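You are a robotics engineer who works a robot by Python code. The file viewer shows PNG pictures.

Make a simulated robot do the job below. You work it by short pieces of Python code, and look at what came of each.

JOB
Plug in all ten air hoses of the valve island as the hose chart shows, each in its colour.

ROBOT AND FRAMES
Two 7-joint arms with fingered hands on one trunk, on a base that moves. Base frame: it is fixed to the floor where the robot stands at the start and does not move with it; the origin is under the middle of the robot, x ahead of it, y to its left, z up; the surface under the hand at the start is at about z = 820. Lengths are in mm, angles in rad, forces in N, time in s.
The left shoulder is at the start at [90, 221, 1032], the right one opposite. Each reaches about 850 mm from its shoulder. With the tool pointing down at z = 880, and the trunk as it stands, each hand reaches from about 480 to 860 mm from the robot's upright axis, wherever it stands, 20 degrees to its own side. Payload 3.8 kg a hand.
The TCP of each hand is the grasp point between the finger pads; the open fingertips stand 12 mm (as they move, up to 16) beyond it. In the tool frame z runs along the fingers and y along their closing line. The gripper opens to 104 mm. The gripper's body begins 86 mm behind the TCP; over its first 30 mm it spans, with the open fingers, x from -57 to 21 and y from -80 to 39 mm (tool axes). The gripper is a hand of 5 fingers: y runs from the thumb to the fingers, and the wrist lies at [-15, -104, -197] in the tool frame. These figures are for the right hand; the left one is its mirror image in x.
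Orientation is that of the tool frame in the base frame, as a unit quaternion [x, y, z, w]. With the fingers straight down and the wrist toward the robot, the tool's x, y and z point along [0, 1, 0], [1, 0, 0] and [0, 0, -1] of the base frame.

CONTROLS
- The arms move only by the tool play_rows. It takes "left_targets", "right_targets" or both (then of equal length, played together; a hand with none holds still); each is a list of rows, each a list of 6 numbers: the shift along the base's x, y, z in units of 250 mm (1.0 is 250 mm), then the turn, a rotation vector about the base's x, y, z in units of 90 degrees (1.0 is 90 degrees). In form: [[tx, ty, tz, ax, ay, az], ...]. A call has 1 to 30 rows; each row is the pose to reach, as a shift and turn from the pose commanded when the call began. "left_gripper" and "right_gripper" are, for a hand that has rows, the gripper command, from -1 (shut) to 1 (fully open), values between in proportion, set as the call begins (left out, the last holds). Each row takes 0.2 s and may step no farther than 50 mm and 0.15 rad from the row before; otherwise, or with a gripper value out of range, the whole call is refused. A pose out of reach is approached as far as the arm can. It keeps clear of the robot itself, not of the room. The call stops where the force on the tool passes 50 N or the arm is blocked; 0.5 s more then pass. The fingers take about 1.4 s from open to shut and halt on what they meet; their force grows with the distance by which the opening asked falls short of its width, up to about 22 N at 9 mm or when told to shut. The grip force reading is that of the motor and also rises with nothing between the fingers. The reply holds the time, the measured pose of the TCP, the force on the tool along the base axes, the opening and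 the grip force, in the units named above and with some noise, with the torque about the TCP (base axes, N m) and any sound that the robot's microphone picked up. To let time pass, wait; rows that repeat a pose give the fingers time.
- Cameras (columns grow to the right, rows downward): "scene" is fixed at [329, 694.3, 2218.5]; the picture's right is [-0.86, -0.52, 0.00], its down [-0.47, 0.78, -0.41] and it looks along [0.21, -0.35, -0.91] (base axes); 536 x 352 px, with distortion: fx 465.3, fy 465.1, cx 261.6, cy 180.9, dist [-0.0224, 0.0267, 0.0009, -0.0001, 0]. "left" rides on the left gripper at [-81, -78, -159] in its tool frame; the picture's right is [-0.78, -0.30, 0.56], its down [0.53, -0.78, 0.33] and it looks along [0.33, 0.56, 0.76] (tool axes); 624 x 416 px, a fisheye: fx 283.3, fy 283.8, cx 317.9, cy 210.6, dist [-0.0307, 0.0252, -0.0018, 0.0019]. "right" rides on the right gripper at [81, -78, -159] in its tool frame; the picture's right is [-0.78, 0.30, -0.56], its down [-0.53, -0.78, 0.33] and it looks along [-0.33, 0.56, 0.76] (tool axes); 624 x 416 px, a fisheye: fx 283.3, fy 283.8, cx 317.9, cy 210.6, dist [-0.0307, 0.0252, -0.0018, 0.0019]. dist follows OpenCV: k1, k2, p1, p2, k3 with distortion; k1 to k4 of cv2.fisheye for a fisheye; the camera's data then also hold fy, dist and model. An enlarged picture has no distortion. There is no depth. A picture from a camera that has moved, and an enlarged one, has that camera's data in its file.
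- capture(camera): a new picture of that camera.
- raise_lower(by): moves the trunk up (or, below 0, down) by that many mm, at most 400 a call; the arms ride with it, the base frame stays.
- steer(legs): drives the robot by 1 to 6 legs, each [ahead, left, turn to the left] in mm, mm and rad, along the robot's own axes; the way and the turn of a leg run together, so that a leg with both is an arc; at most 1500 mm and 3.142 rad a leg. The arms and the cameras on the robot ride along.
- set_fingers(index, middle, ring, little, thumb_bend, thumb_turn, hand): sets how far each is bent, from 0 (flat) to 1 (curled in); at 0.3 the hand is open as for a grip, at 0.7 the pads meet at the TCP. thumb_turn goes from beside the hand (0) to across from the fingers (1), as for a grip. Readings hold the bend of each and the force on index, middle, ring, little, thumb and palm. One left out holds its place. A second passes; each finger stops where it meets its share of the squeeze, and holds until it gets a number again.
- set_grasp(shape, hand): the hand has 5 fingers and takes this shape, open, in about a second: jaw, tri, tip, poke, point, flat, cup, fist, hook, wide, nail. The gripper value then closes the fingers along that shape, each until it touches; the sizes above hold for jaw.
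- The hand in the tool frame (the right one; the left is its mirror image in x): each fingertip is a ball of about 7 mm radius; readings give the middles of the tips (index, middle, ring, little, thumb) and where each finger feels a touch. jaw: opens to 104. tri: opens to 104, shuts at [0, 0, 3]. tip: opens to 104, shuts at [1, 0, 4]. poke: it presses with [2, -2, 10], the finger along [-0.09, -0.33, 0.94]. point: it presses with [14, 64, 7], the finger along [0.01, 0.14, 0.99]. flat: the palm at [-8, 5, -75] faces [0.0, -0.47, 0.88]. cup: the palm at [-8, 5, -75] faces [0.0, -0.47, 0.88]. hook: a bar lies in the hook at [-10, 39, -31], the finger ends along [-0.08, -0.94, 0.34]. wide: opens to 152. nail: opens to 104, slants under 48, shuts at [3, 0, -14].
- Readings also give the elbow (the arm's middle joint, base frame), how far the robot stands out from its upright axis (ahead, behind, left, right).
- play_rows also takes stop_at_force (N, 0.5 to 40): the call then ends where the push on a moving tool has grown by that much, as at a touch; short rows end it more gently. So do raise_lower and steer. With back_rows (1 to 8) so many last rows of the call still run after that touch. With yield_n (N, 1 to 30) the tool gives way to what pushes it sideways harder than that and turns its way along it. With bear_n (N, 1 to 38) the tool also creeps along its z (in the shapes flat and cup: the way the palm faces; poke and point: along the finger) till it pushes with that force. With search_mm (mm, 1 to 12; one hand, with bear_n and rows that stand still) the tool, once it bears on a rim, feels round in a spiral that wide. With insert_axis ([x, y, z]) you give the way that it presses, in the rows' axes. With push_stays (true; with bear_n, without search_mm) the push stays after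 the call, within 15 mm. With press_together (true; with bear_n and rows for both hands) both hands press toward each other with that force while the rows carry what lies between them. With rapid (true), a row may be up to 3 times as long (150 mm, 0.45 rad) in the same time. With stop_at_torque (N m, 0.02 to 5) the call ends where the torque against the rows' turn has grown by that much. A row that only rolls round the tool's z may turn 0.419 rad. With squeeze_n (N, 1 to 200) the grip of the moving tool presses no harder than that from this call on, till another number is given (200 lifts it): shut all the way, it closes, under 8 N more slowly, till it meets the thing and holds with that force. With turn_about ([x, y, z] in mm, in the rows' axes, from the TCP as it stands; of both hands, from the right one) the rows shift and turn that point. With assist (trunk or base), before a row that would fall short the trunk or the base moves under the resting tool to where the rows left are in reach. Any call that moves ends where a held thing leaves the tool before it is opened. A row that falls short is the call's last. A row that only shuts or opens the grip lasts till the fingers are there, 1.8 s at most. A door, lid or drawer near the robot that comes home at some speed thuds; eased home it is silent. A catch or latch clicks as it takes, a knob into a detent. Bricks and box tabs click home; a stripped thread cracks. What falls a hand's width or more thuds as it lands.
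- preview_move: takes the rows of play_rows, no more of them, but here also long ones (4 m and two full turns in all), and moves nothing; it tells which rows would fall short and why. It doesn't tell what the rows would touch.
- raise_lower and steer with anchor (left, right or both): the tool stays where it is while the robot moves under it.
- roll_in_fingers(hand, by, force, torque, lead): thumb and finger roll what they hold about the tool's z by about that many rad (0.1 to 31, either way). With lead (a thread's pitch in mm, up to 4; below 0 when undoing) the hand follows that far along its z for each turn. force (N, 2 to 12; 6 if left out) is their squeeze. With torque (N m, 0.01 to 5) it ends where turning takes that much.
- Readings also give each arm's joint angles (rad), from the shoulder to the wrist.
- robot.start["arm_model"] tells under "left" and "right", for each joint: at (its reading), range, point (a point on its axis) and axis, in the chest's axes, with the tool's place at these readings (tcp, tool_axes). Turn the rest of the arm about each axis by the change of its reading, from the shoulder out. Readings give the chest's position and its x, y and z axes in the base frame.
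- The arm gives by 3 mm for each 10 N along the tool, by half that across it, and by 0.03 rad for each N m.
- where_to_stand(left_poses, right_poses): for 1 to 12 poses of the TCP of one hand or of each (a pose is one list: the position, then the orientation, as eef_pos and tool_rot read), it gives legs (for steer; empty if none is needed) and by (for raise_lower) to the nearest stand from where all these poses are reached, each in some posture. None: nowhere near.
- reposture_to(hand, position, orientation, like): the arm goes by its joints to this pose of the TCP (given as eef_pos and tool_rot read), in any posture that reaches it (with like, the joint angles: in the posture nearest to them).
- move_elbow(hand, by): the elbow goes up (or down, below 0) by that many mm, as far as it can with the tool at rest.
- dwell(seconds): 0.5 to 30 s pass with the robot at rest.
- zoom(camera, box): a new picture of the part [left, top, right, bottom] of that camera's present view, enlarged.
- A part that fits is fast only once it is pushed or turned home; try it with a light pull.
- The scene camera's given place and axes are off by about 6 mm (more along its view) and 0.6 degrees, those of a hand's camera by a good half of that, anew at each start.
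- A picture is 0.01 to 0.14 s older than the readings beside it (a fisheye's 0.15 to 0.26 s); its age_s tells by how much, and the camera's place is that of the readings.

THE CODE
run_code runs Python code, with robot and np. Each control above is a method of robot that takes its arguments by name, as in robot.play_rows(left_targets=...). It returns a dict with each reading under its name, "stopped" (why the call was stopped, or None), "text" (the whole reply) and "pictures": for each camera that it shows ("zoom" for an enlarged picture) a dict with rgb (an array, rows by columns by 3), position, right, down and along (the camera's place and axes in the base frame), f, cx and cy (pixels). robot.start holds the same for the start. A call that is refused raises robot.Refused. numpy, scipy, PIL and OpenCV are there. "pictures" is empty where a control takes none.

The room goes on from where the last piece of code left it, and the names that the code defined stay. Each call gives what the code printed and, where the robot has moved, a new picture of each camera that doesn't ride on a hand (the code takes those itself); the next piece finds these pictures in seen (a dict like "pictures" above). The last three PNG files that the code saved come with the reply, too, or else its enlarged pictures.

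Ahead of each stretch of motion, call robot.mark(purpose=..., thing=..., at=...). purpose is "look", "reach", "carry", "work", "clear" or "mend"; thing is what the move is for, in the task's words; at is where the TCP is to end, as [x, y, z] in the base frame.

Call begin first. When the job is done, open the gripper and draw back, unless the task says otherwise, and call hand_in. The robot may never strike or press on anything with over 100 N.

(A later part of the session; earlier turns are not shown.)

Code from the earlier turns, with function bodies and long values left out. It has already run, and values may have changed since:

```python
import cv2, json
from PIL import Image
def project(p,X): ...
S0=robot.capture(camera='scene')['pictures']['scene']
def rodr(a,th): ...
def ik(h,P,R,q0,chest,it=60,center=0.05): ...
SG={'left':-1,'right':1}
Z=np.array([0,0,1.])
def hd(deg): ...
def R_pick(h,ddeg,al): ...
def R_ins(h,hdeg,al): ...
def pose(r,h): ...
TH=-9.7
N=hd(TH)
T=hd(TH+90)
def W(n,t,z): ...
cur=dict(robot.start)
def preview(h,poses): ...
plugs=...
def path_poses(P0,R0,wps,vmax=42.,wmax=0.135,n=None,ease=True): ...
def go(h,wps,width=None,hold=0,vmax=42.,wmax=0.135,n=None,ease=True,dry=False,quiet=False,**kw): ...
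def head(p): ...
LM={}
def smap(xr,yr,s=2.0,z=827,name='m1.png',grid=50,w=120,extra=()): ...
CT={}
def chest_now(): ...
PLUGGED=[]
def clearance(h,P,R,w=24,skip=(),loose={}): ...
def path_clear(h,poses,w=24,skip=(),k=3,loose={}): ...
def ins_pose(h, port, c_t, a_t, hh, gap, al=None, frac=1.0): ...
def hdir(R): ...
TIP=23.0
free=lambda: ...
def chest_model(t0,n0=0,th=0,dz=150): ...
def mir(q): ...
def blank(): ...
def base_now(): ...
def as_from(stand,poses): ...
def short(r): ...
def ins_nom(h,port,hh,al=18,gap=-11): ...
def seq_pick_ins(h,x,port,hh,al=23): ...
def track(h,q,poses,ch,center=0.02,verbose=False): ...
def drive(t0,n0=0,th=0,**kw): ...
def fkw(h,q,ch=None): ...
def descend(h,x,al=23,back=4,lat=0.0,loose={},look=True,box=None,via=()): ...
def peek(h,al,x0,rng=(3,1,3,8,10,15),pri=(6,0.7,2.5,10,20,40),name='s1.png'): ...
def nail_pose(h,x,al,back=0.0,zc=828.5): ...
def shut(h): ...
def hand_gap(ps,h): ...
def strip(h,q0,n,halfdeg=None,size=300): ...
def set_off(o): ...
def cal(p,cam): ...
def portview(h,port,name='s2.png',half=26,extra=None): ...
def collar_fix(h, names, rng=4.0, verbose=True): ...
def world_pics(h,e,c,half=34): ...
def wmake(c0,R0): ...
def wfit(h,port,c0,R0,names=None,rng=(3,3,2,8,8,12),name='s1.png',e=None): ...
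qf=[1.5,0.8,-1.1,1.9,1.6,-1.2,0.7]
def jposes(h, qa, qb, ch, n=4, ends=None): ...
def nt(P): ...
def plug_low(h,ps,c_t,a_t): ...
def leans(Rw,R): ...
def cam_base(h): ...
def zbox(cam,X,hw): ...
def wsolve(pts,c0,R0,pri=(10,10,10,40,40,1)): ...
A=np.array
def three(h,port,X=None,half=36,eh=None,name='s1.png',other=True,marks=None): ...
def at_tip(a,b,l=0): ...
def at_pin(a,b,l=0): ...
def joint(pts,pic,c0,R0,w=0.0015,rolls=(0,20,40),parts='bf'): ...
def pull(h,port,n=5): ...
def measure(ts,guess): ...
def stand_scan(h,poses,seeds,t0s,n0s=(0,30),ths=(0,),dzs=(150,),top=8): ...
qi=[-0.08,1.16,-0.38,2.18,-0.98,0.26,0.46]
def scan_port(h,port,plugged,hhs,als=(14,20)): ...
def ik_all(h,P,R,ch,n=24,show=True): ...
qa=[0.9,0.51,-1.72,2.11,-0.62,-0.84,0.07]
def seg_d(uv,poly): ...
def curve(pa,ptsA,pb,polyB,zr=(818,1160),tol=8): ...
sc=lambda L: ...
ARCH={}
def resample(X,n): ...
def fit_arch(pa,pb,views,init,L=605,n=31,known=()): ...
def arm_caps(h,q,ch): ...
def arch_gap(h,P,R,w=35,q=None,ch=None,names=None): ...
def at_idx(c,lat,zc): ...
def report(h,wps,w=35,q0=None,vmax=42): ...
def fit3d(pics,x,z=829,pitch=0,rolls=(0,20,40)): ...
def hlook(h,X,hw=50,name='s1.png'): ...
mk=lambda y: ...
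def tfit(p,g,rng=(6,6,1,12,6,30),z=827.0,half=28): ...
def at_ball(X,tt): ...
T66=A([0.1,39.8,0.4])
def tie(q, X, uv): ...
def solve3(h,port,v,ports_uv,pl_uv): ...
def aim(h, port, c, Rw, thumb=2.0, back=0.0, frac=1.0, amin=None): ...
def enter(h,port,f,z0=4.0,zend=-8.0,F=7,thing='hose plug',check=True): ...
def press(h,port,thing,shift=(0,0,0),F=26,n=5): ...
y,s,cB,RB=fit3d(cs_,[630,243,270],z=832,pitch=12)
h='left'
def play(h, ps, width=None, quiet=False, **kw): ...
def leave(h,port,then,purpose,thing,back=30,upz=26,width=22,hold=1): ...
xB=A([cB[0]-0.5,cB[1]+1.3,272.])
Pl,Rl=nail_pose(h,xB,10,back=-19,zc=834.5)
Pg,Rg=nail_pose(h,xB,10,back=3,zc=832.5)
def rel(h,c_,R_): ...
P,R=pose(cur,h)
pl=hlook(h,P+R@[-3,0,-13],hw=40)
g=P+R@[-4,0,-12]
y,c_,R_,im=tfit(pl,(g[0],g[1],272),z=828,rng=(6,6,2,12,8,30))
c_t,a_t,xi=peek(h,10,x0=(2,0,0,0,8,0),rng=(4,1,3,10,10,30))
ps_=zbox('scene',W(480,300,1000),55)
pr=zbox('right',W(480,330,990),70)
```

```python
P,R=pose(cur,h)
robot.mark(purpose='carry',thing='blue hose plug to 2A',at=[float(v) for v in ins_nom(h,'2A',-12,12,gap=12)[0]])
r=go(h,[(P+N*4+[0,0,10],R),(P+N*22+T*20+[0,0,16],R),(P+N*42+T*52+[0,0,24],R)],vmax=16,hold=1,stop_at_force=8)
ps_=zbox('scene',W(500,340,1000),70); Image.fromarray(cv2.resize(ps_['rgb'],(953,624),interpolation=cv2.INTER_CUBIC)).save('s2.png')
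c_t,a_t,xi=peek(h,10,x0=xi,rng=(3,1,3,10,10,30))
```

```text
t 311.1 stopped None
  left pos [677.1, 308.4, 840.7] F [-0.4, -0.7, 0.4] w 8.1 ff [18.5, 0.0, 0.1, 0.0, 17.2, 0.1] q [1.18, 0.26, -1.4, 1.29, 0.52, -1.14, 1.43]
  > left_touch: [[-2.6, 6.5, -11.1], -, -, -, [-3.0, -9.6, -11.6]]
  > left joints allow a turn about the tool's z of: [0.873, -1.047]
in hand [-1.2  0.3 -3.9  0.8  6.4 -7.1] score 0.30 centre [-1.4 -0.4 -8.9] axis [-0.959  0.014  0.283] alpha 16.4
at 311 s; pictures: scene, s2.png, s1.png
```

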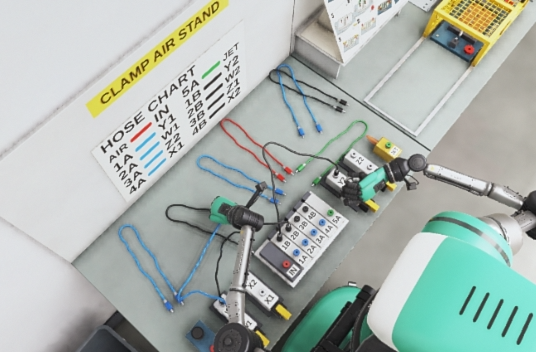

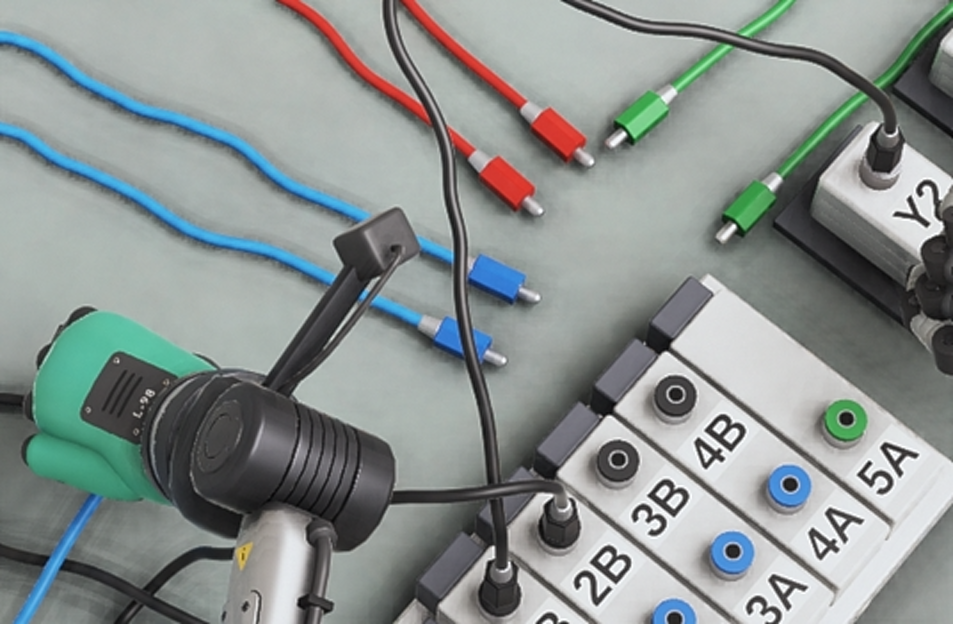

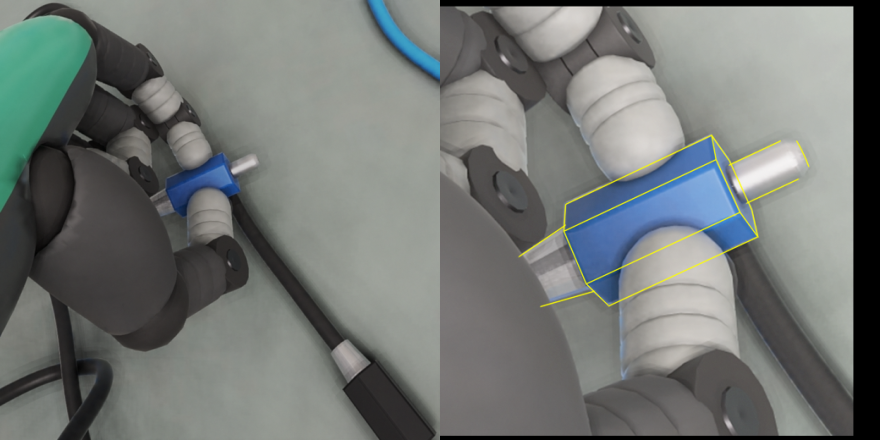

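```python
P,R=pose(cur,h); qc=A(cur['left_joint angles']); ch=chest_now()
def hover_pose(h,port,c_t,hh,al,gap=12):
    a=np.radians(al); return ins_pose(h,port,c_t,A([SG[h]*np.cos(a),0,np.sin(a)]),hh,gap)
Pi,Ri=hover_pose(h,'2A',c_t,-10,11); qj=ik(h,Pi,Ri,qa,ch)[0]; print(qj.round(2))
ori=jposes(h,qc,qj,ch,20,((P,R),(Pi,Ri)))
route=[(W(592,437,905),1),(W(535,468,958),7),(W(450,480,965),14),(W(380,430,955),18),(Pi+[0,0,14],19),(Pi,19)]
wps=[(p,ori[i][1]) for p,i in route]
del ARCH['B2']; report(h,wps,w=24)
for p,r_ in wps: print(nt(p),'cam',nt(p+r_@CT[h][0]),arch_gap(h,p,r_)[:2])
blank()
```

```text
[ 0.7   0.66 -1.59  2.21 -0.76 -0.74 -0.02]
arches [(21, 'K3', 'cam', [506, 339, 999], 0), (22, 'K1', 'thumb', [518, 427, 906], 0)]
fixed [(26.1, 'c2A', 'thumb', 20), (26.8, 'c1A', 'thumb', 20), (29.2, 'c3A', 'idx', 20)] other hand 94 q end [ 1.07  0.6  -1.92  2.21 -0.76 -0.94  0.25]
21 rows: every row is in reach
[592, 437, 905] cam [497, 367, 1060] [(24, 'K1', 'thumb', [521, 430, 900]), (36, 'K3', 'cam', [479, 364, 1007])]
[535, 468, 958] cam [368, 429, 1050] [(60, 'K1', 'idx', [506, 413, 930]), (65, 'K3', 'palm', [467, 373, 1008])]
[450, 480, 965] cam [261, 528, 973] [(28, 'K3', 'idx', [434, 395, 978]), (59, 'K1', 'idx', [466, 381, 961])]
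[380, 430, 955] cam [215, 527, 917] [(60, 'K3', 'idx', [431, 397, 955]), (79, 'K1', 'idx', [437, 355, 946])]
[377, 349, 932] cam [221, 455, 883] [(55, 'K3', 'thumb', [432, 396, 940]), (60, 'K1', 'thumb', [433, 351, 933])]
[377, 349, 918] cam [221, 455, 869] [(55, 'K3', 'thumb', [433, 393, 925]), (60, 'K1', 'thumb', [433, 350, 918])]
at 311 s; pictures: scene, b.png
```

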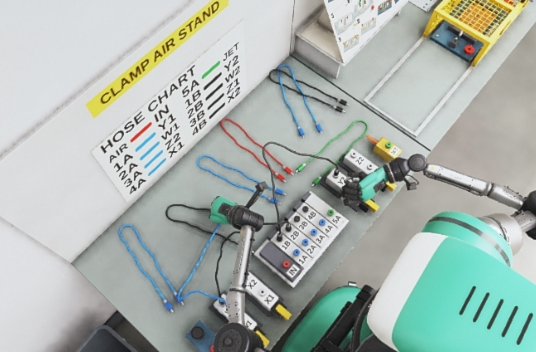

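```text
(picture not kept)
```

```python
r=go(h,wps,hold=1); print(r['left_fingertips'])
P,R=pose(cur,h); v3=three(h,'2A',LM['2A']+[0,0,22],half=38,marks=[P+R@(c_t+m*a_t) for m in (TIP,12,-12,-22)])
```

```text
t 315.9 stopped None
  left pos [429.2, 280.3, 918.0] F [0.2, 0.2, -0.5] w 7.3 ff [19.9, 0.1, 0.0, 0.0, 18.4, 0.0] q [1.13, 0.58, -1.98, 2.22, -0.77, -0.98, 0.29]
  > left_touch: [[-2.0, 6.2, -9.9], -, -, -, [-3.0, -8.4, -11.1]]
  > left joints allow a turn about the tool's z of: [2.618, -3.316]
[[-3.6, 10.6, -13.2], [8.0, -1.7, -58.8], [25.5, -4.4, -65.5], [36.9, -6.1, -70.2], [-2.8, -13.2, -15.0]]
at 316 s; pictures: scene, s1.png
```

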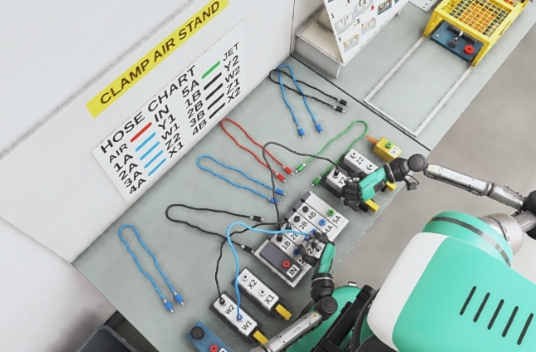

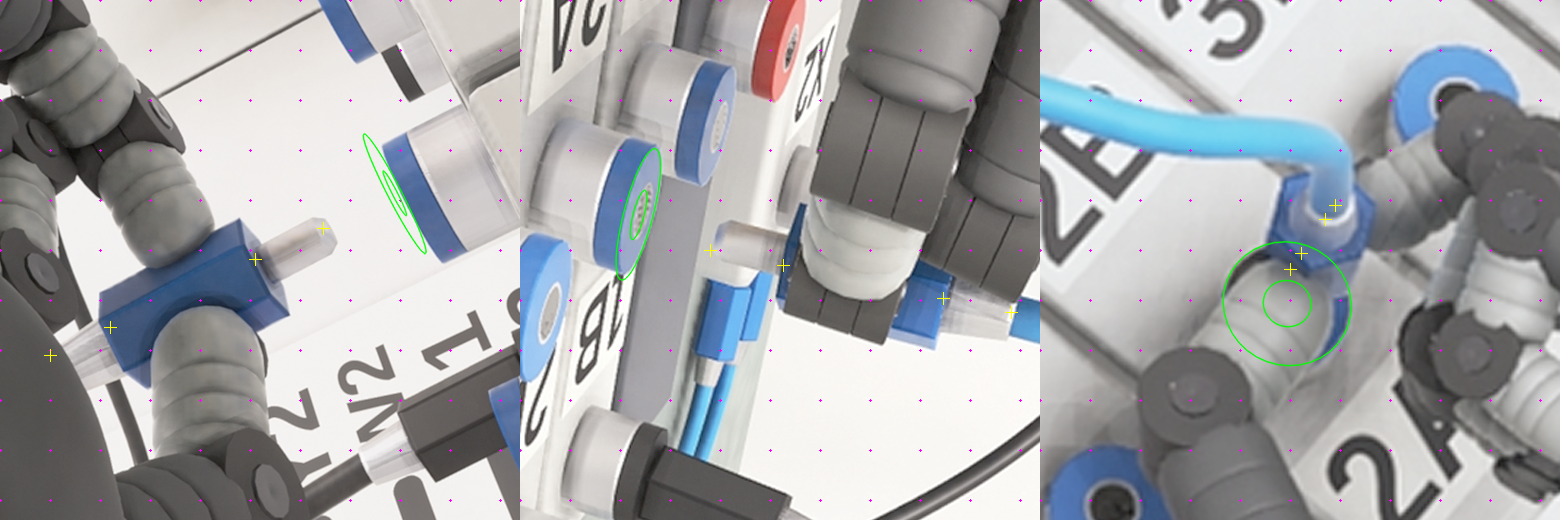

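```python
cw,Rw=solve3('left','2A',v3,[(413.5,205),(121,211),None],[[(326,233),(264,266),(124,340),(68,374)],[(197,241),None,(423,305),(494,320)],[None,None,(285,220),(289,207)]])
f=aim('left','2A',cw,Rw,thumb=2,back=0.0)
r=enter('left','2A',f,thing='blue hose plug')
v3=three('left','2A',LM['2A']+[0,0,18],half=34)
```

```text
res [ 1.8 -1.2  0.6 -0.2  0.6  0.8  0.1 -0.  -0.1 -0.1  2.3 -1.9  0.9 -1.3
 -0.6 -1.4 -0.2 -2.2]
cam shifts [array([-2.1, -1.8,  1.6]), array([ 0.5, -0.4, -0.3]), array([0., 0., 0.])]
lean fwd,left [-2.7, 3.8] tip-port d,left,z [ 0.2 -2.4 12.4]
clear [(4.4, 'c1A', 'thumb', 6), (7.7, 'c3A', 'idx', 6), (13.2, 'isl', 'thumb', 6)]
t 317.8 stopped None
  left pos [430.5, 281.3, 899.7] F [-0.3, -0.3, 5.6] w 7.3 ff [20.9, 0.0, 0.1, 0.0, 19.1, 0.1] q [1.13, 0.58, -1.98, 2.19, -0.71, -0.95, 0.28]
  > left_touch: [[-2.6, 5.6, -9.5], -, -, -, [-3.2, -7.8, -11.2]]
  > left joints allow a turn about the tool's z of: [2.618, -3.316]
tip depth by the hand -5.6
at 318 s; pictures: scene, s1.png
```

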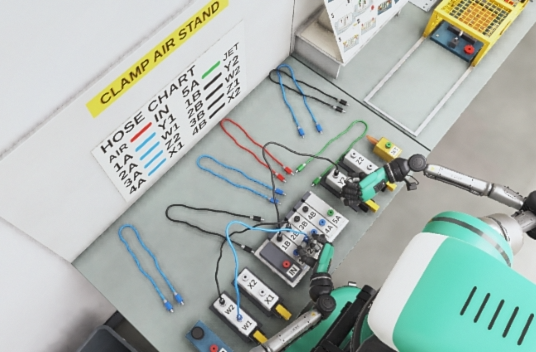

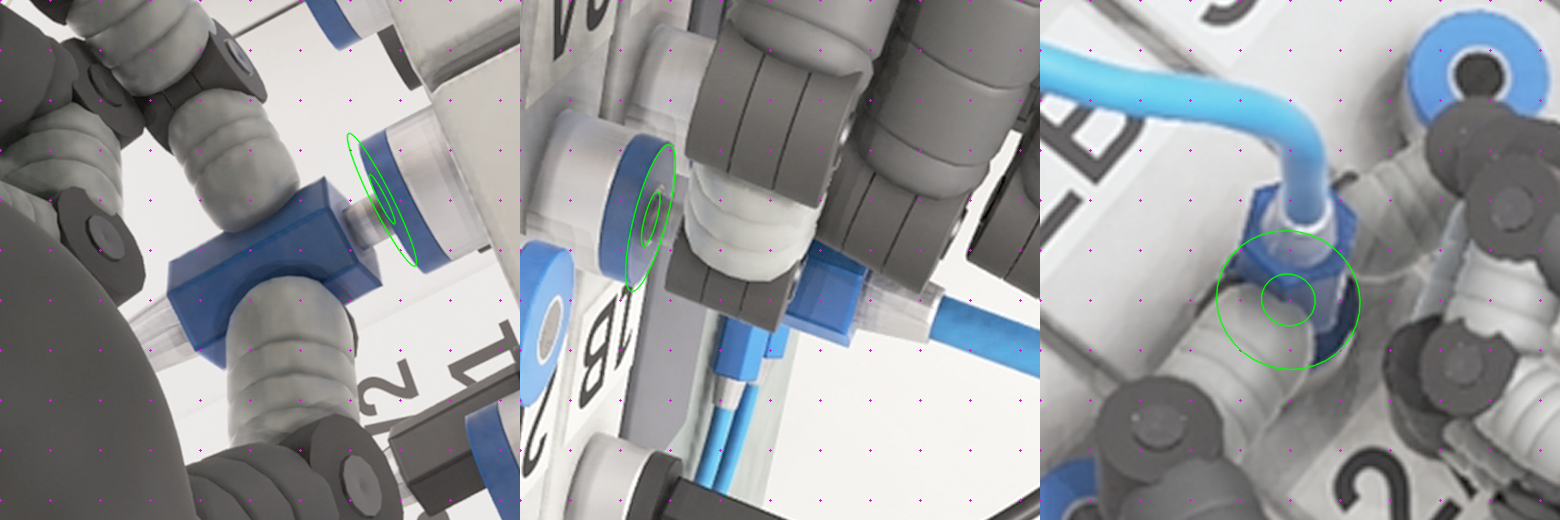

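```python
ok=press('left','2A','blue hose plug'); print(ok)
v3=three('left','2A',LM['2A']+[0,0,16],half=34)
ts,im=smap((380,900),(-100,720),1.3)
```

```text
t 319.6 stopped None
  left pos [430.5, 280.9, 889.4] F [-1.3, 2.3, 18.7] w 8.1 ff [22.7, 0.0, 0.0, 0.0, 23.9, 0.1] q [1.1, 0.57, -1.98, 2.15, -0.76, -0.94, 0.3]
  > left_mean force: [-1.27, 0.52, 13.89]
  > left_touch: [[-0.9, 5.5, -9.3], -, -, -, [3.3, -8.4, -11.7]]
  > right_mean force: [-0.02, -0.06, 0.02]
  > left joints allow a turn about the tool's z of: [2.618, -1.92]
  > heard: snap
t 320.8 stopped None
  left pos [431.5, 280.7, 895.6] F [-1.5, -0.3, -5.9] w 7.4 ff [20.0, 0.0, 0.1, 0.1, 18.4, 0.1] q [1.11, 0.58, -1.97, 2.18, -0.73, -0.95, 0.28]
  > left_mean force: [-1.22, -0.96, -0.74]
  > left_touch: [[-7.1, 6.0, -9.4], -, -, -, [-1.4, -8.0, -11.0]]
  > right_mean force: [0.24, 0.03, -0.01]
  > left joints allow a turn about the tool's z of: [2.618, -3.316]
True
at 321 s; pictures: scene, s1.png, m1.png
```

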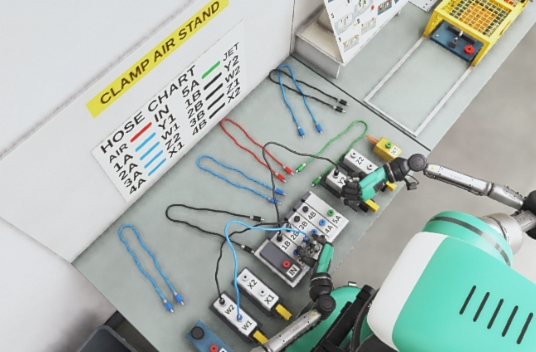

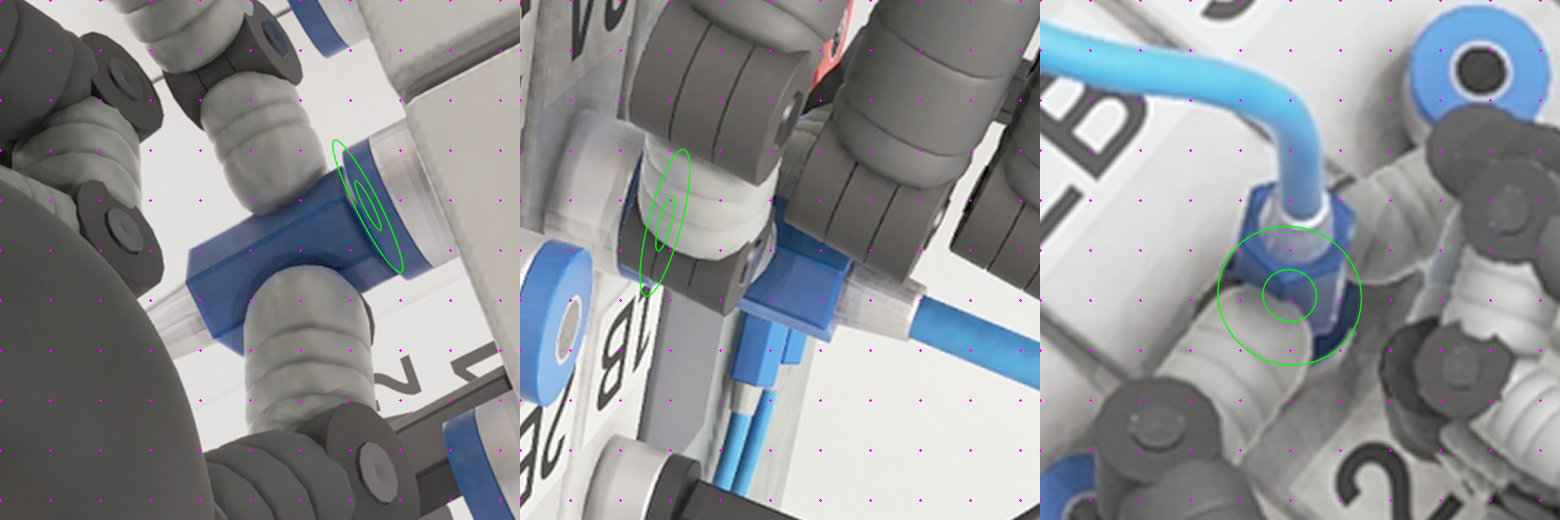

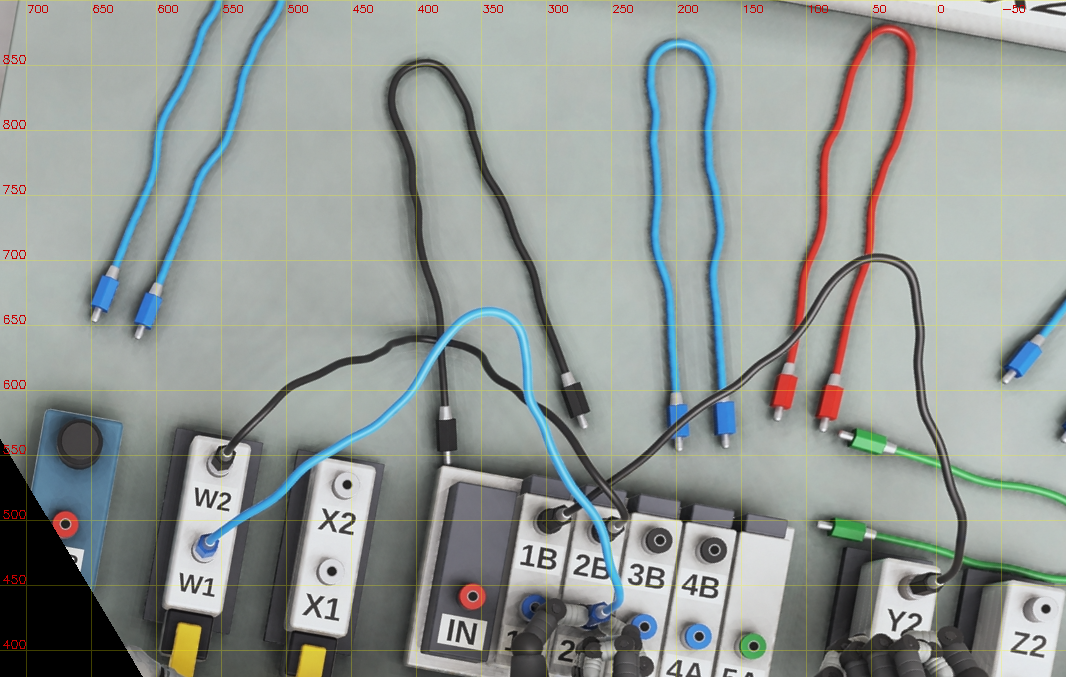

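```python
PLUGGED.append('2A')
def map_poly(px,xr,yr,s):
    SB=cal(S0,'scene'); return SB,[project(SB,A([xr[1]-v/s,yr[1]-u/s,827.])) for u,v in px]
SB,pl_=map_poly([(212,540),(270,500),(320,458),(380,425),(410,385),(440,340),(485,313),(520,335),(530,400),(555,465),(595,515),(612,565),(615,600)],(380,900),(-100,720),1.3)
ARCH['B2']=fit_arch('W1','2A',[(SB,pl_,1)],[(400,610,1000),(480,550,1040),(550,490,1050),(480,410,1030),(400,365,1000)])
pr=cal(robot.capture(camera='right')['pictures']['right'],'right'); im=pr['rgb'].copy()
for n,C in ARCH.items():
    for u,v in project(pr,C): cv2.circle(im,(int(u),int(v)),1,(255,0,0),-1)
Image.fromarray(cv2.resize(im,None,fx=1.6,fy=1.6,interpolation=cv2.INTER_CUBIC)).save('s2.png')
measure(ts,{'K2b':(592,277,199),'K2a':(566,376,180),'B3a':(576,199,184),'B3b':(578,163,184),'Ra':(597,117,172),'Rb':(589,83,172)})
oL=stand_scan('left',[nail_pose('left',plugs['B3a'],21,back=3),ins_nom('left','1A',-20,12)],[qf,qa],range(230,520,50),(10,40),(0,),(150,),top=0)
oR=stand_scan('right',[nail_pose('right',plugs['B3b'],21,back=3),ins_nom('right','Y1',10,12)],[qf,qi],range(230,520,50),(10,40),(0,),(150,),top=0)
for a in sorted(oL,key=lambda o:o[1:3]):
    b=[o for o in oR if o[1:5]==a[1:5]][0]; print(a[1:3],[float(v) for v in a[5]],[float(v) for v in b[5]])
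```

```text
W1 2A cost 20 [[370, 639, 918], [381, 626, 975], [404, 603, 1027], [431, 571, 1070], [474, 543, 1099], [519, 508, 1092], [506, 469, 1053], [462, 442, 1022], [426, 397, 1004], [388, 364, 972], [368, 351, 918]]
K2b [592.4 277.8 199.6] n,t [537, 374] score 0.42
K2a [564.8 376.9 182.9] n,t [493, 467] score 0.41
B3a [576.3 199.  183.9] n,t [535, 293] score 0.28
B3b [578.6 163.3 184.7] n,t [543, 258] score 0.30
Ra [599.2 117.3 166.5] n,t [571, 217] score 0.36
Rb [590.8  82.2 166.4] n,t [568, 181] score 0.38
(230, 10) [0.66, 0.27] [-0.38, 0.15]
(230, 40) [0.82, 0.2] [-0.15, 0.1]
(280, 10) [0.6, 0.22] [-0.31, 0.19]
(280, 40) [0.8, 0.16] [0.11, 0.13]
(330, 10) [0.5, 0.21] [-0.24, 0.25]
(330, 40) [0.68, 0.14] [0.3, 0.19]
(380, 10) [0.32, 0.23] [-0.2, 0.33]
(380, 40) [0.53, 0.16] [0.36, 0.28]
(430, 10) [-0.08, 0.27] [-0.21, 0.45]
(430, 40) [0.35, 0.21] [0.35, 0.4]
(480, 10) [-0.41, 0.34] [-0.25, 0.51]
(480, 40) [-0.06, 0.28] [0.28, 0.48]
at 321 s; pictures: s2.png, s1.png
```

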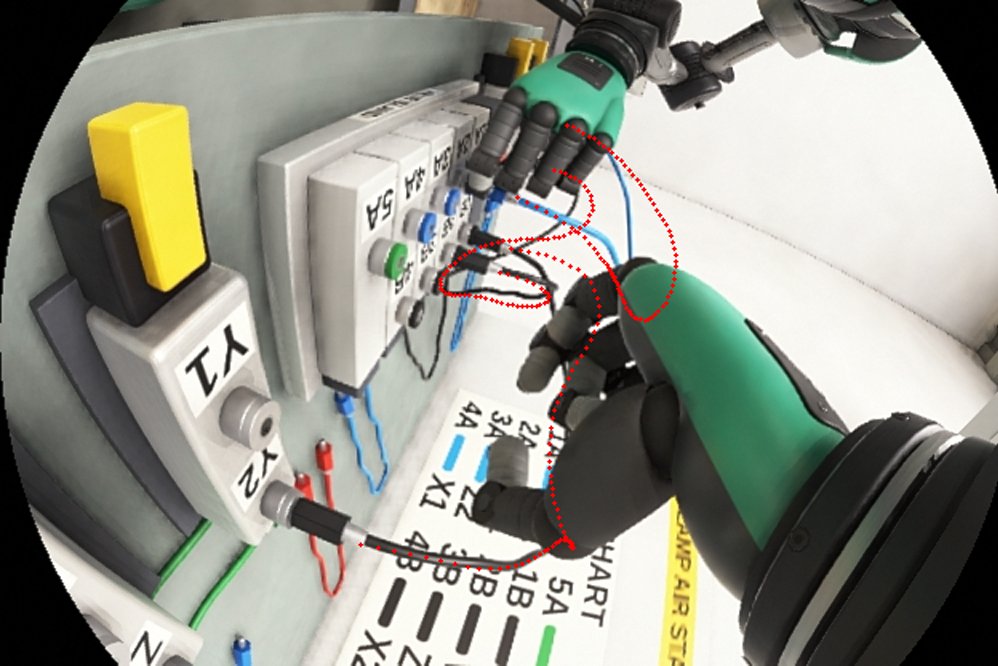

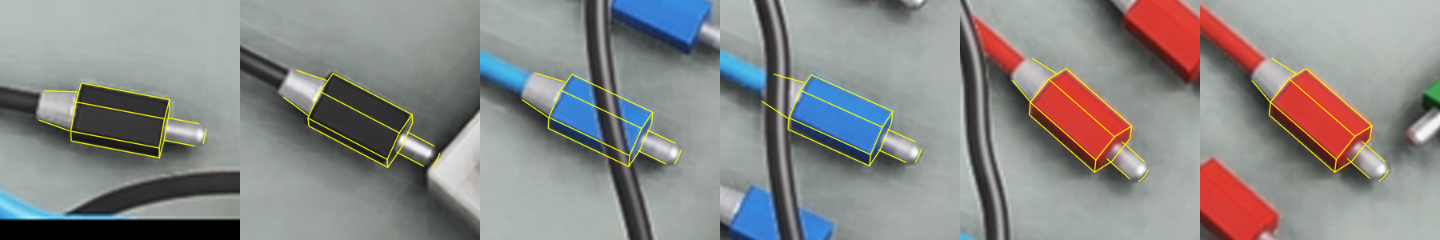

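```python
ARCH['B2'][:,2]=918+(ARCH['B2'][:,2]-918)*0.85
h='left'; t0,n0=400,45; ch=chest_model(t0,n0,0,150); dB=W(n0-11,t0-431.5,0); P,R=pose(cur,h)
Pt,Rt=W(335,505,940),R_ins(h,TH-12,14)
go(h,[(P-hdir(R)*36+[0,0,26],R),(Pt,Rt)],dry=True)
def sweep_R(h,head,al,roll):
    R0_=R_pick(h,head,al)
    for s in (1,-1):
        R_=rodr(hd(head),np.radians(roll*s))@R0_
        if -R_[2,1]>=0: return R_
Rs=sweep_R(h,198,15,5); gap=np.r_[(plugs['B3a'][:2]-hd(184)[:2]*2),0]+np.cross(Z,hd(184))*16.5
Ph=gap+Z*868-Rs@T66; qh=ik(h,Ph,Rs,qf,ch)[0]; qt=ik(h,Pt+dB,Rt,cur['left_joint angles'],ch,center=0)[0]; print(qt.round(2),qh.round(2),nt(Ph))
ori=jposes(h,qt,qh,ch,20,((Pt+dB,Rt),(Ph,Rs)))
route=[(W(460,490,930),2),(W(545,480,915),9),(W(580,430,900),16),(W(565,360,888),19),(Ph,19)]
wps=[(p,ori[i][1]) for p,i in route]
print(preview(h,[(Pt,Rt)]+as_from((t0,n0,0),wps+[(Ph-[0,0,38],Rs)]))['text'].split('\n')[0])
q=qt
for p,r_ in path_poses(Pt+dB,Rt,wps,n=12):
    q=ik(h,p,r_,q,ch,it=15,center=0.01)[0]; print(nt(p),'cam',nt(p+r_@CT[h][0]),arch_gap(h,p,r_,80,q,ch))
print(path_clear(h,[(Ph-[0,0,38]+T*s,Rs) for s in (0,36)],w=80,skip=('table',),loose={'K2b':plugs['K2b']}))
blank()
```

```text
7 rows: left hand would fall short: row 5, 6, 7 (row 5: joint 4 at its end (1 is at the shoulder); short by 31.0 mm and 0.0 rad; the last pose is in reach with the trunk moved by 50.0 mm; with assist the robot looks for a place from which the rows are in reach)
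[ 1.24  1.38 -2.16  2.51 -1.22 -0.57  0.58] [ 1.27  0.33 -1.41  1.38  1.49 -0.98 -0.05] [522, 313, 872]
left hand would fall short: row 1 (row 1: joint 4 at its end (1 is at the shoulder); short by 29.0 mm and 0.0 rad; another posture of the arm reaches the last pose; with assist the robot looks for a place from which the rows are in reach)
[403, 480, 937] cam [242, 584, 905] [(51, 'K3', 'idx', [432, 396, 948]), (56, 'B2', 'idx', [393, 368, 968]), (82, 'K1', 'idx', [437, 355, 946])]
[464, 491, 929] cam [288, 573, 919] [(20, 'K3', 'idx', [432, 396, 940]), (28, 'B2', 'curl', [453, 433, 1003]), (47, 'K1', 'idx', [488, 398, 949])]
[502, 492, 924] cam [316, 548, 940] [(6, 'B2', 'palm', [469, 447, 1010]), (14, 'K1', 'idx', [509, 417, 924]), (37, 'K3', 'idx', [432, 396, 948])]
[531, 486, 919] cam [343, 515, 962] [(-3, 'B2', 'palm', [486, 458, 1019]), (1, 'K1', 'idx', [506, 413, 930]), (49, 'K3', 'palm', [432, 397, 963])]
[549, 478, 914] cam [368, 485, 985] [(-7, 'B2', 'palm', [502, 467, 1030]), (17, 'K1', 'idx', [502, 409, 935]), (58, 'K3', 'palm', [437, 393, 985])]
[562, 467, 910] cam [396, 469, 1012] [(-15, 'B2', 'flange', [511, 474, 1039]), (31, 'K1', 'palm', [502, 409, 935]), (68, 'K3', 'palm', [467, 373, 1008])]
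[572, 453, 905] cam [428, 453, 1036] [(-38, 'B2', 'flange', [518, 482, 1048]), (47, 'K1', 'palm', [502, 409, 935]), (59, 'K3', 'cam', [444, 389, 997])]
[579, 434, 901] cam [461, 435, 1055] [(-8, 'B2', 'flange', [521, 493, 1057]), (42, 'K1', 'thumb', [524, 433, 893]), (55, 'K3', 'cam', [454, 382, 1006])]
[578, 402, 895] cam [487, 420, 1067] [(14, 'B2', 'flange', [521, 493, 1057]), (29, 'K1', 'thumb', [521, 430, 900]), (59, 'K3', 'cam', [460, 377, 1007])]
[564, 358, 888] cam [502, 396, 1068] [(1, 'B2', 'arm', [508, 523, 1072]), (13, 'K1', 'thumb', [518, 427, 906]), (52, 'K3', 'palm', [538, 307, 1000])]
[536, 325, 877] cam [474, 363, 1057] [(-4, 'B2', 'arm', [496, 532, 1074]), (21, 'K3', 'palm', [527, 317, 997]), (24, 'K1', 'thumb', [498, 405, 940])]
[522, 313, 872] cam [460, 351, 1053] [(-1, 'B2', 'arm', [476, 542, 1072]), (9, 'K3', 'palm', [522, 323, 997]), (27, 'K1', 'thumb', [488, 398, 949])]
[(20.2, 'K2b', 'thumb', 0), (20.2, 'sol', 'thumb', 0), (31.6, 'islbase', 'thumb', 0)]
at 321 s; pictures: scene, b.png
```

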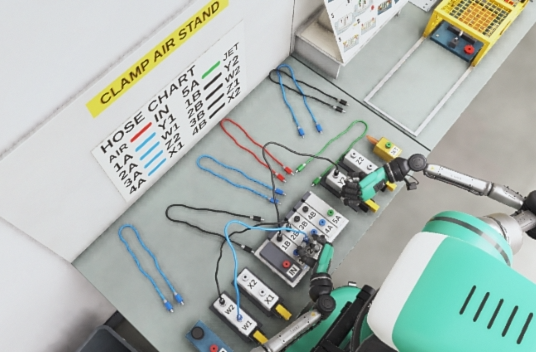

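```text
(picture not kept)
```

```python
Pt,Rt=W(372,520,920),R_ins(h,TH-12,12)
go(h,[(P-hdir(R)*33+[0,0,24],R),(W(345,430,920),Rt),(Pt,Rt)],dry=True)
qt=ik(h,Pt+dB,Rt,cur['left_joint angles'],ch,center=0)[0]; ori=jposes(h,qt,qh,ch,20,((Pt+dB,Rt),(Ph,Rs)))
route=[(W(480,492,908),1),(W(555,488,895),8),(W(585,440,888),16),(W(568,365,884),19),(Ph,19)]
wps=[(p,ori[i][1]) for p,i in route]
print(preview(h,[(Pt,Rt)]+as_from((t0,n0,0),wps+[(Ph-[0,0,38],Rs)]))['text'].split('\n')[0])
q=qt; ps=path_poses(Pt+dB,Rt,wps,n=10)
for p,r_ in ps:
    q=ik(h,p,r_,q,ch,it=15,center=0.01)[0]; print(nt(p),arch_gap(h,p,r_,80,q,ch)[:2])
print(path_clear(h,[(Pt,Rt),(Pt+dB,Rt)]+ps,w=80)); blank()
```

```text
7 rows: every row is in reach
every row is in reach
[451, 491, 913] [(33, 'B2', 'flange', [381, 626, 967]), (35, 'K3', 'idx', [433, 393, 925])]
[509, 492, 903] [(7, 'K1', 'thumb', [508, 558, 913]), (17, 'B2', 'flange', [391, 614, 990])]
[543, 491, 897] [(-7, 'K1', 'thumb', [508, 553, 907]), (19, 'B2', 'flange', [408, 599, 1016])]
[560, 485, 894] [(7, 'K1', 'thumb', [509, 549, 901]), (8, 'B2', 'flange', [436, 565, 1052])]
[572, 473, 891] [(-12, 'B2', 'flange', [463, 547, 1068]), (24, 'K1', 'thumb', [511, 546, 894])]
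[581, 456, 890] [(-34, 'B2', 'flange', [520, 499, 1061]), (43, 'K1', 'thumb', [512, 542, 888])]
[585, 429, 887] [(-1, 'B2', 'flange', [521, 493, 1057]), (36, 'K1', 'thumb', [530, 439, 881])]
[571, 373, 885] [(6, 'B2', 'arm', [508, 523, 1072]), (14, 'K1', 'thumb', [521, 430, 900])]
[540, 329, 877] [(-4, 'B2', 'arm', [496, 532, 1074]), (23, 'K1', 'thumb', [498, 405, 940])]
[522, 313, 872] [(2, 'B2', 'arm', [476, 542, 1072]), (9, 'K3', 'palm', [522, 323, 997])]
[(-6.8, 'X', 'cam', 3), (3.4, 'Xarm', 'cam', 3), (6.4, 'Warm', 'cam', 1)]
at 321 s; pictures: scene, b.png
```

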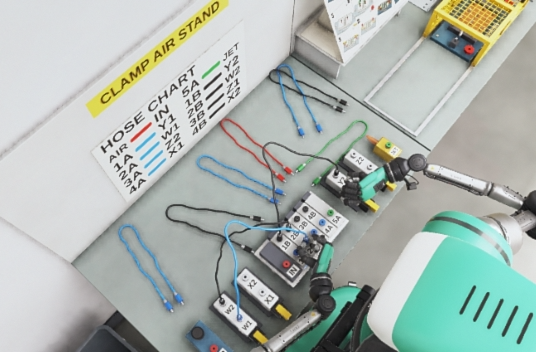

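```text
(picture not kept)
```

```python
route=[(W(470,488,917),4),(W(550,484,902),9),(W(585,440,888),16)]
wpsA=[(p,ori[i][1]) for p,i in route]; wpsB=[(W(568,365,884),ori[19][1]),(Ph,Rs)]
print(preview(h,[(Pt,Rt)]+as_from((t0,n0,0),wpsA+wpsB))['text'].split('\n')[0])
ps=path_poses(Pt+dB,Rt,wpsA,vmax=15); print(path_clear(h,[(Pt,Rt),(Pt+dB,Rt)]+ps,w=36),min(arch_gap(h,p,r_,36,names=['K1'])[0] for p,r_ in ps))
print(path_clear(h,path_poses(*pose(cur,h),[(P-hdir(R)*33+[0,0,24],R),(W(345,430,920),Rt),(Pt,Rt)],vmax=12)[2:],w=36)); blank()
```

```text
every row is in reach
[(6.4, 'Warm', 'cam', 1), (9.4, 'Xarm', 'cam', 4), (20.4, 'Wblk', 'cam', 1)] (3, 'K1', 'idx', [512, 420, 918])
[(16.8, 'P2A', 'thumb', 0), (27.1, 'c1A', 'thumb', 0), (27.2, 'h2A', 'thumb', 0)]
at 321 s; pictures: scene, b.png
```

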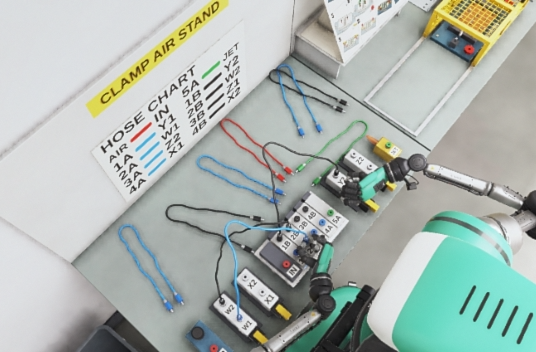

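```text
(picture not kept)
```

```python
Pt,Rt=W(372,503,923),R_ins(h,TH-12,14)
r=go(h,[(P-hdir(R)*33+[0,0,24],R),(W(347,420,921),Rt),(Pt,Rt)],dry=True); print(clearance(h,Pt+dB,Rt,w=36)[:2])
if 'every row' in r['text']:
    leave(h,'2A',[(W(347,420,921),Rt),(Pt,Rt)],'reach','blue hose for 1A and Y1',back=33,upz=24,hold=0)
    robot.mark(purpose='reach',thing='blue hose for 1A and Y1',at=[float(v) for v in Pt+dB]); drive(t0,n0,0,anchor='right'); print(cur['chest position'],ch[0])
```

```text
7 rows: every row is in reach
[(19.8, 'Xarm', 'cam'), (23.4, 'Warm', 'cam')]
t 324.1 stopped None
  left pos [450.6, 433.5, 922.5] F [0.1, 0.5, -0.9] w 22.0 ff [0.0, 0.1, 0.0, 0.1, 0.0, 0.0] q [1.19, 1.26, -2.05, 2.43, -1.2, -0.55, 0.65]
  > left joints allow a turn about the tool's z of: [0.349, -3.665]
t 326.0 stopped None
  left pos [478.8, 394.5, 922.3] F [-0.5, 0.3, 0.3] w 22.0 ff [0.1, 0.0, 0.0, 0.0, 0.0, 0.0] q [1.19, 1.26, -2.05, 2.43, -1.2, -0.55, 0.65]
  right pos [411.6, 107.0, 959.9] F [0.5, 1.3, 0.4] w 22.1 ff [0.0, 0.0, 0.1, 0.0, 0.0, 0.0] q [-1.01, 0.87, 0.68, 2.44, -1.1, 0.69, 0.67]
base n,t,th 45.4 402.9 -0.27
[107.3, 389.2, 1208.7] [ 109.48528996  387.08689113 1201.4       ]
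at 326 s; pictures: scene
```

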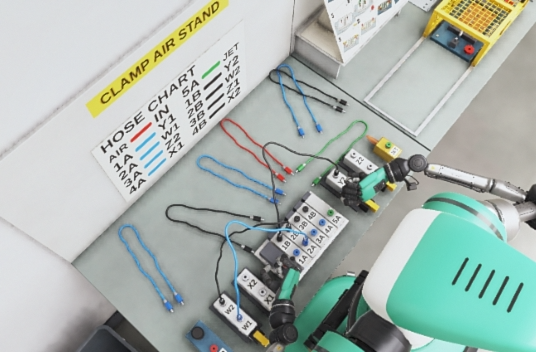

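```python
ch=chest_now(); r=go(h,wpsA+wpsB,dry=True)
if 'every row' in r['text']:
    robot.mark(purpose='reach',thing='blue hose for 1A and Y1',at=[float(v) for v in Ph])
    ps=path_poses(*pose(cur,h),wpsA+wpsB); i=int(np.argmin([np.linalg.norm(p-wpsA[-1][0]) for p,_ in ps]))
    r=play(h,ps[:i+1]); 
    if not r['stopped'] and np.linalg.norm(r['left_ft_force'])<6: r=play(h,ps[i+1:]+[ps[-1]],width=66)
    pl=hlook(h,gap+Z*828,hw=48)
```

```text
18 rows: every row is in reach
t 328.9 stopped None
  left pos [647.5, 338.9, 886.0] F [-10.0, 2.9, -6.5] w 22.3 ff [0.1, 0.0, 0.0, 0.0, 0.0, 0.0] q [1.55, 0.61, -1.76, 1.65, 1.2, -0.79, 0.11]
  > left joints allow a turn about the tool's z of: [1.571, -2.967]
at 330 s; pictures: scene, s1.png
```

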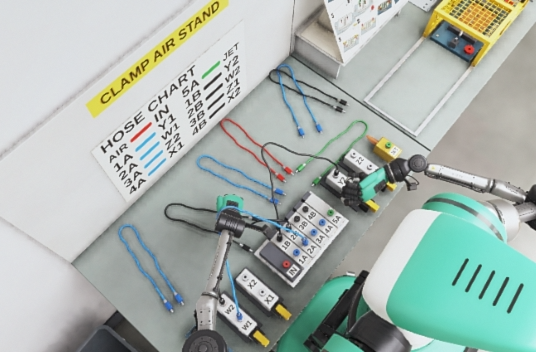

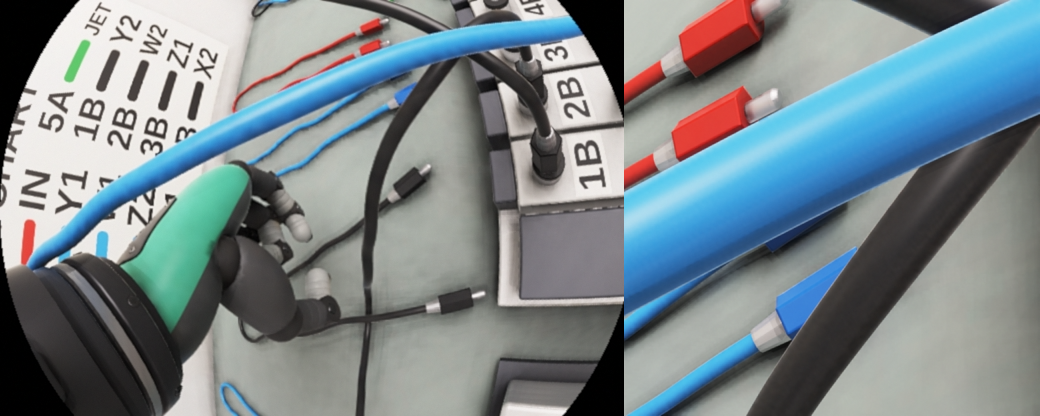

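```python
z0=zbox('scene',W(540,470,1030),60)
robot.mark(purpose='mend',thing='slacken the blue hose caught on the wrist',at=[float(v) for v in ps[i-3][0]])
r=play(h,[ps[i-1],ps[i-2],ps[i-3],ps[i-3]])
z1=zbox('scene',W(520,480,1030),60); pr=zbox('right',W(520,480,1030),70)
Image.fromarray(np.vstack([z0['rgb'],z1['rgb']])).save('s1.png'); Image.fromarray(pr['rgb']).save('s2.png'); print([nt(p) for p,_ in ps[:i+1]])
```

```text
t 334.5 stopped None
  left pos [642.8, 369.8, 898.9] F [0.1, 0.5, 0.0] w 22.3 ff [0.1, 0.2, 0.0, 0.1, 0.1, 0.0] q [1.57, 0.73, -1.82, 1.91, 0.75, -0.84, 0.26]
  > left joints allow a turn about the tool's z of: [3.142, -2.618]
[[417, 474, 922], [438, 481, 920], [460, 486, 918], [484, 490, 915], [512, 490, 910], [538, 487, 905], [552, 483, 901], [561, 478, 898], [569, 472, 895], [575, 465, 893], [580, 456, 891], [584, 444, 889]]
at 335 s; pictures: scene, s1.png, s2.png
```

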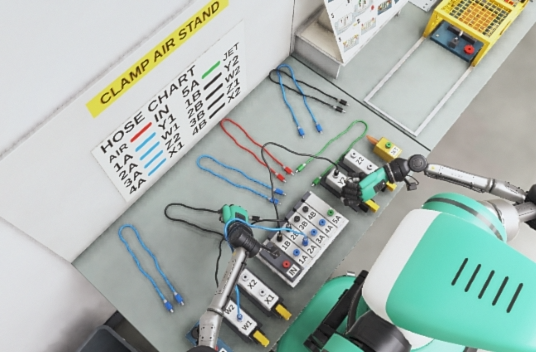

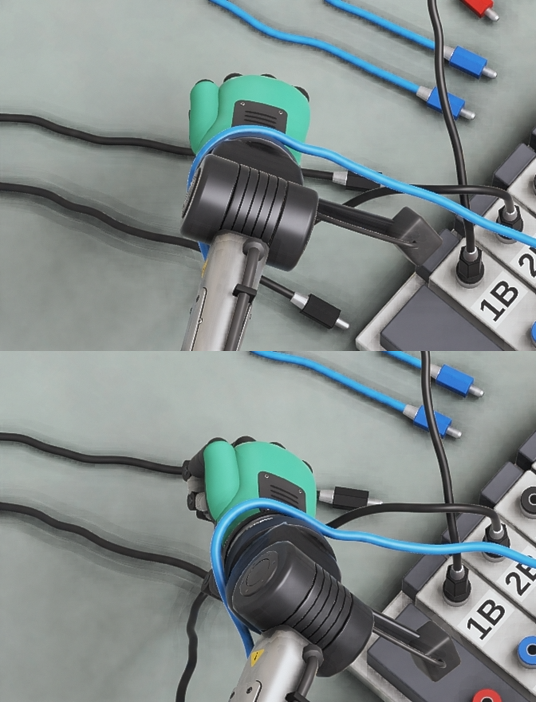

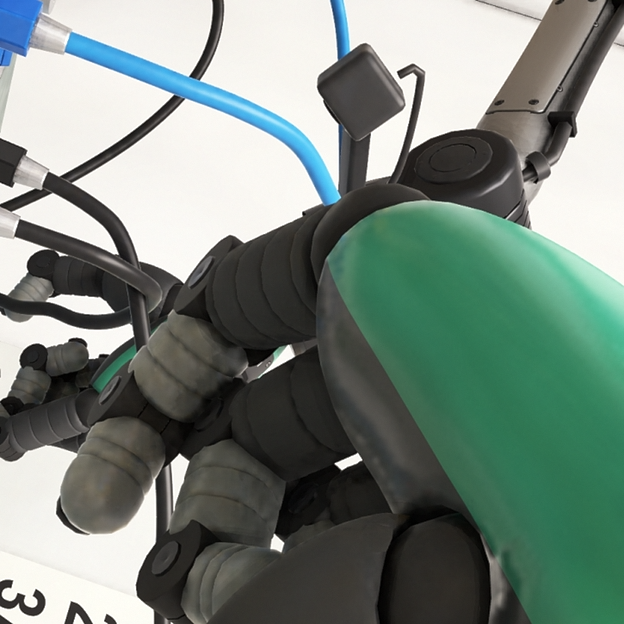

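```python
robot.mark(purpose='mend',thing='draw the hand out of the blue arch',at=[float(v) for v in ps[0][0]])
back=ps[:i-3][::-1]+[(ps[0][0]-N*8,ps[0][1])]; r=go(h,back,vmax=40,hold=1)
z1=zbox('scene',W(480,450,980),100); Image.fromarray(cv2.resize(z1['rgb'],None,fx=2,fy=2,interpolation=cv2.INTER_CUBIC)).save('s1.png')
print(cur['trunk travel left (down, up)'] if 'trunk travel left (down, up)' in cur else [k_ for k_ in cur if 'trunk' in k_])
```

```text
t 337.1 stopped None
  left pos [482.3, 397.9, 921.7] F [-0.8, -0.2, -0.2] w 21.9 ff [0.0, 0.1, 0.1, 0.1, 0.0, 0.0] q [1.22, 1.24, -2.08, 2.45, -1.06, -0.62, 0.58]
  > left joints allow a turn about the tool's z of: [0.349, -3.665]
[-279.0, 177.0]
at 338 s; pictures: scene, s1.png
```

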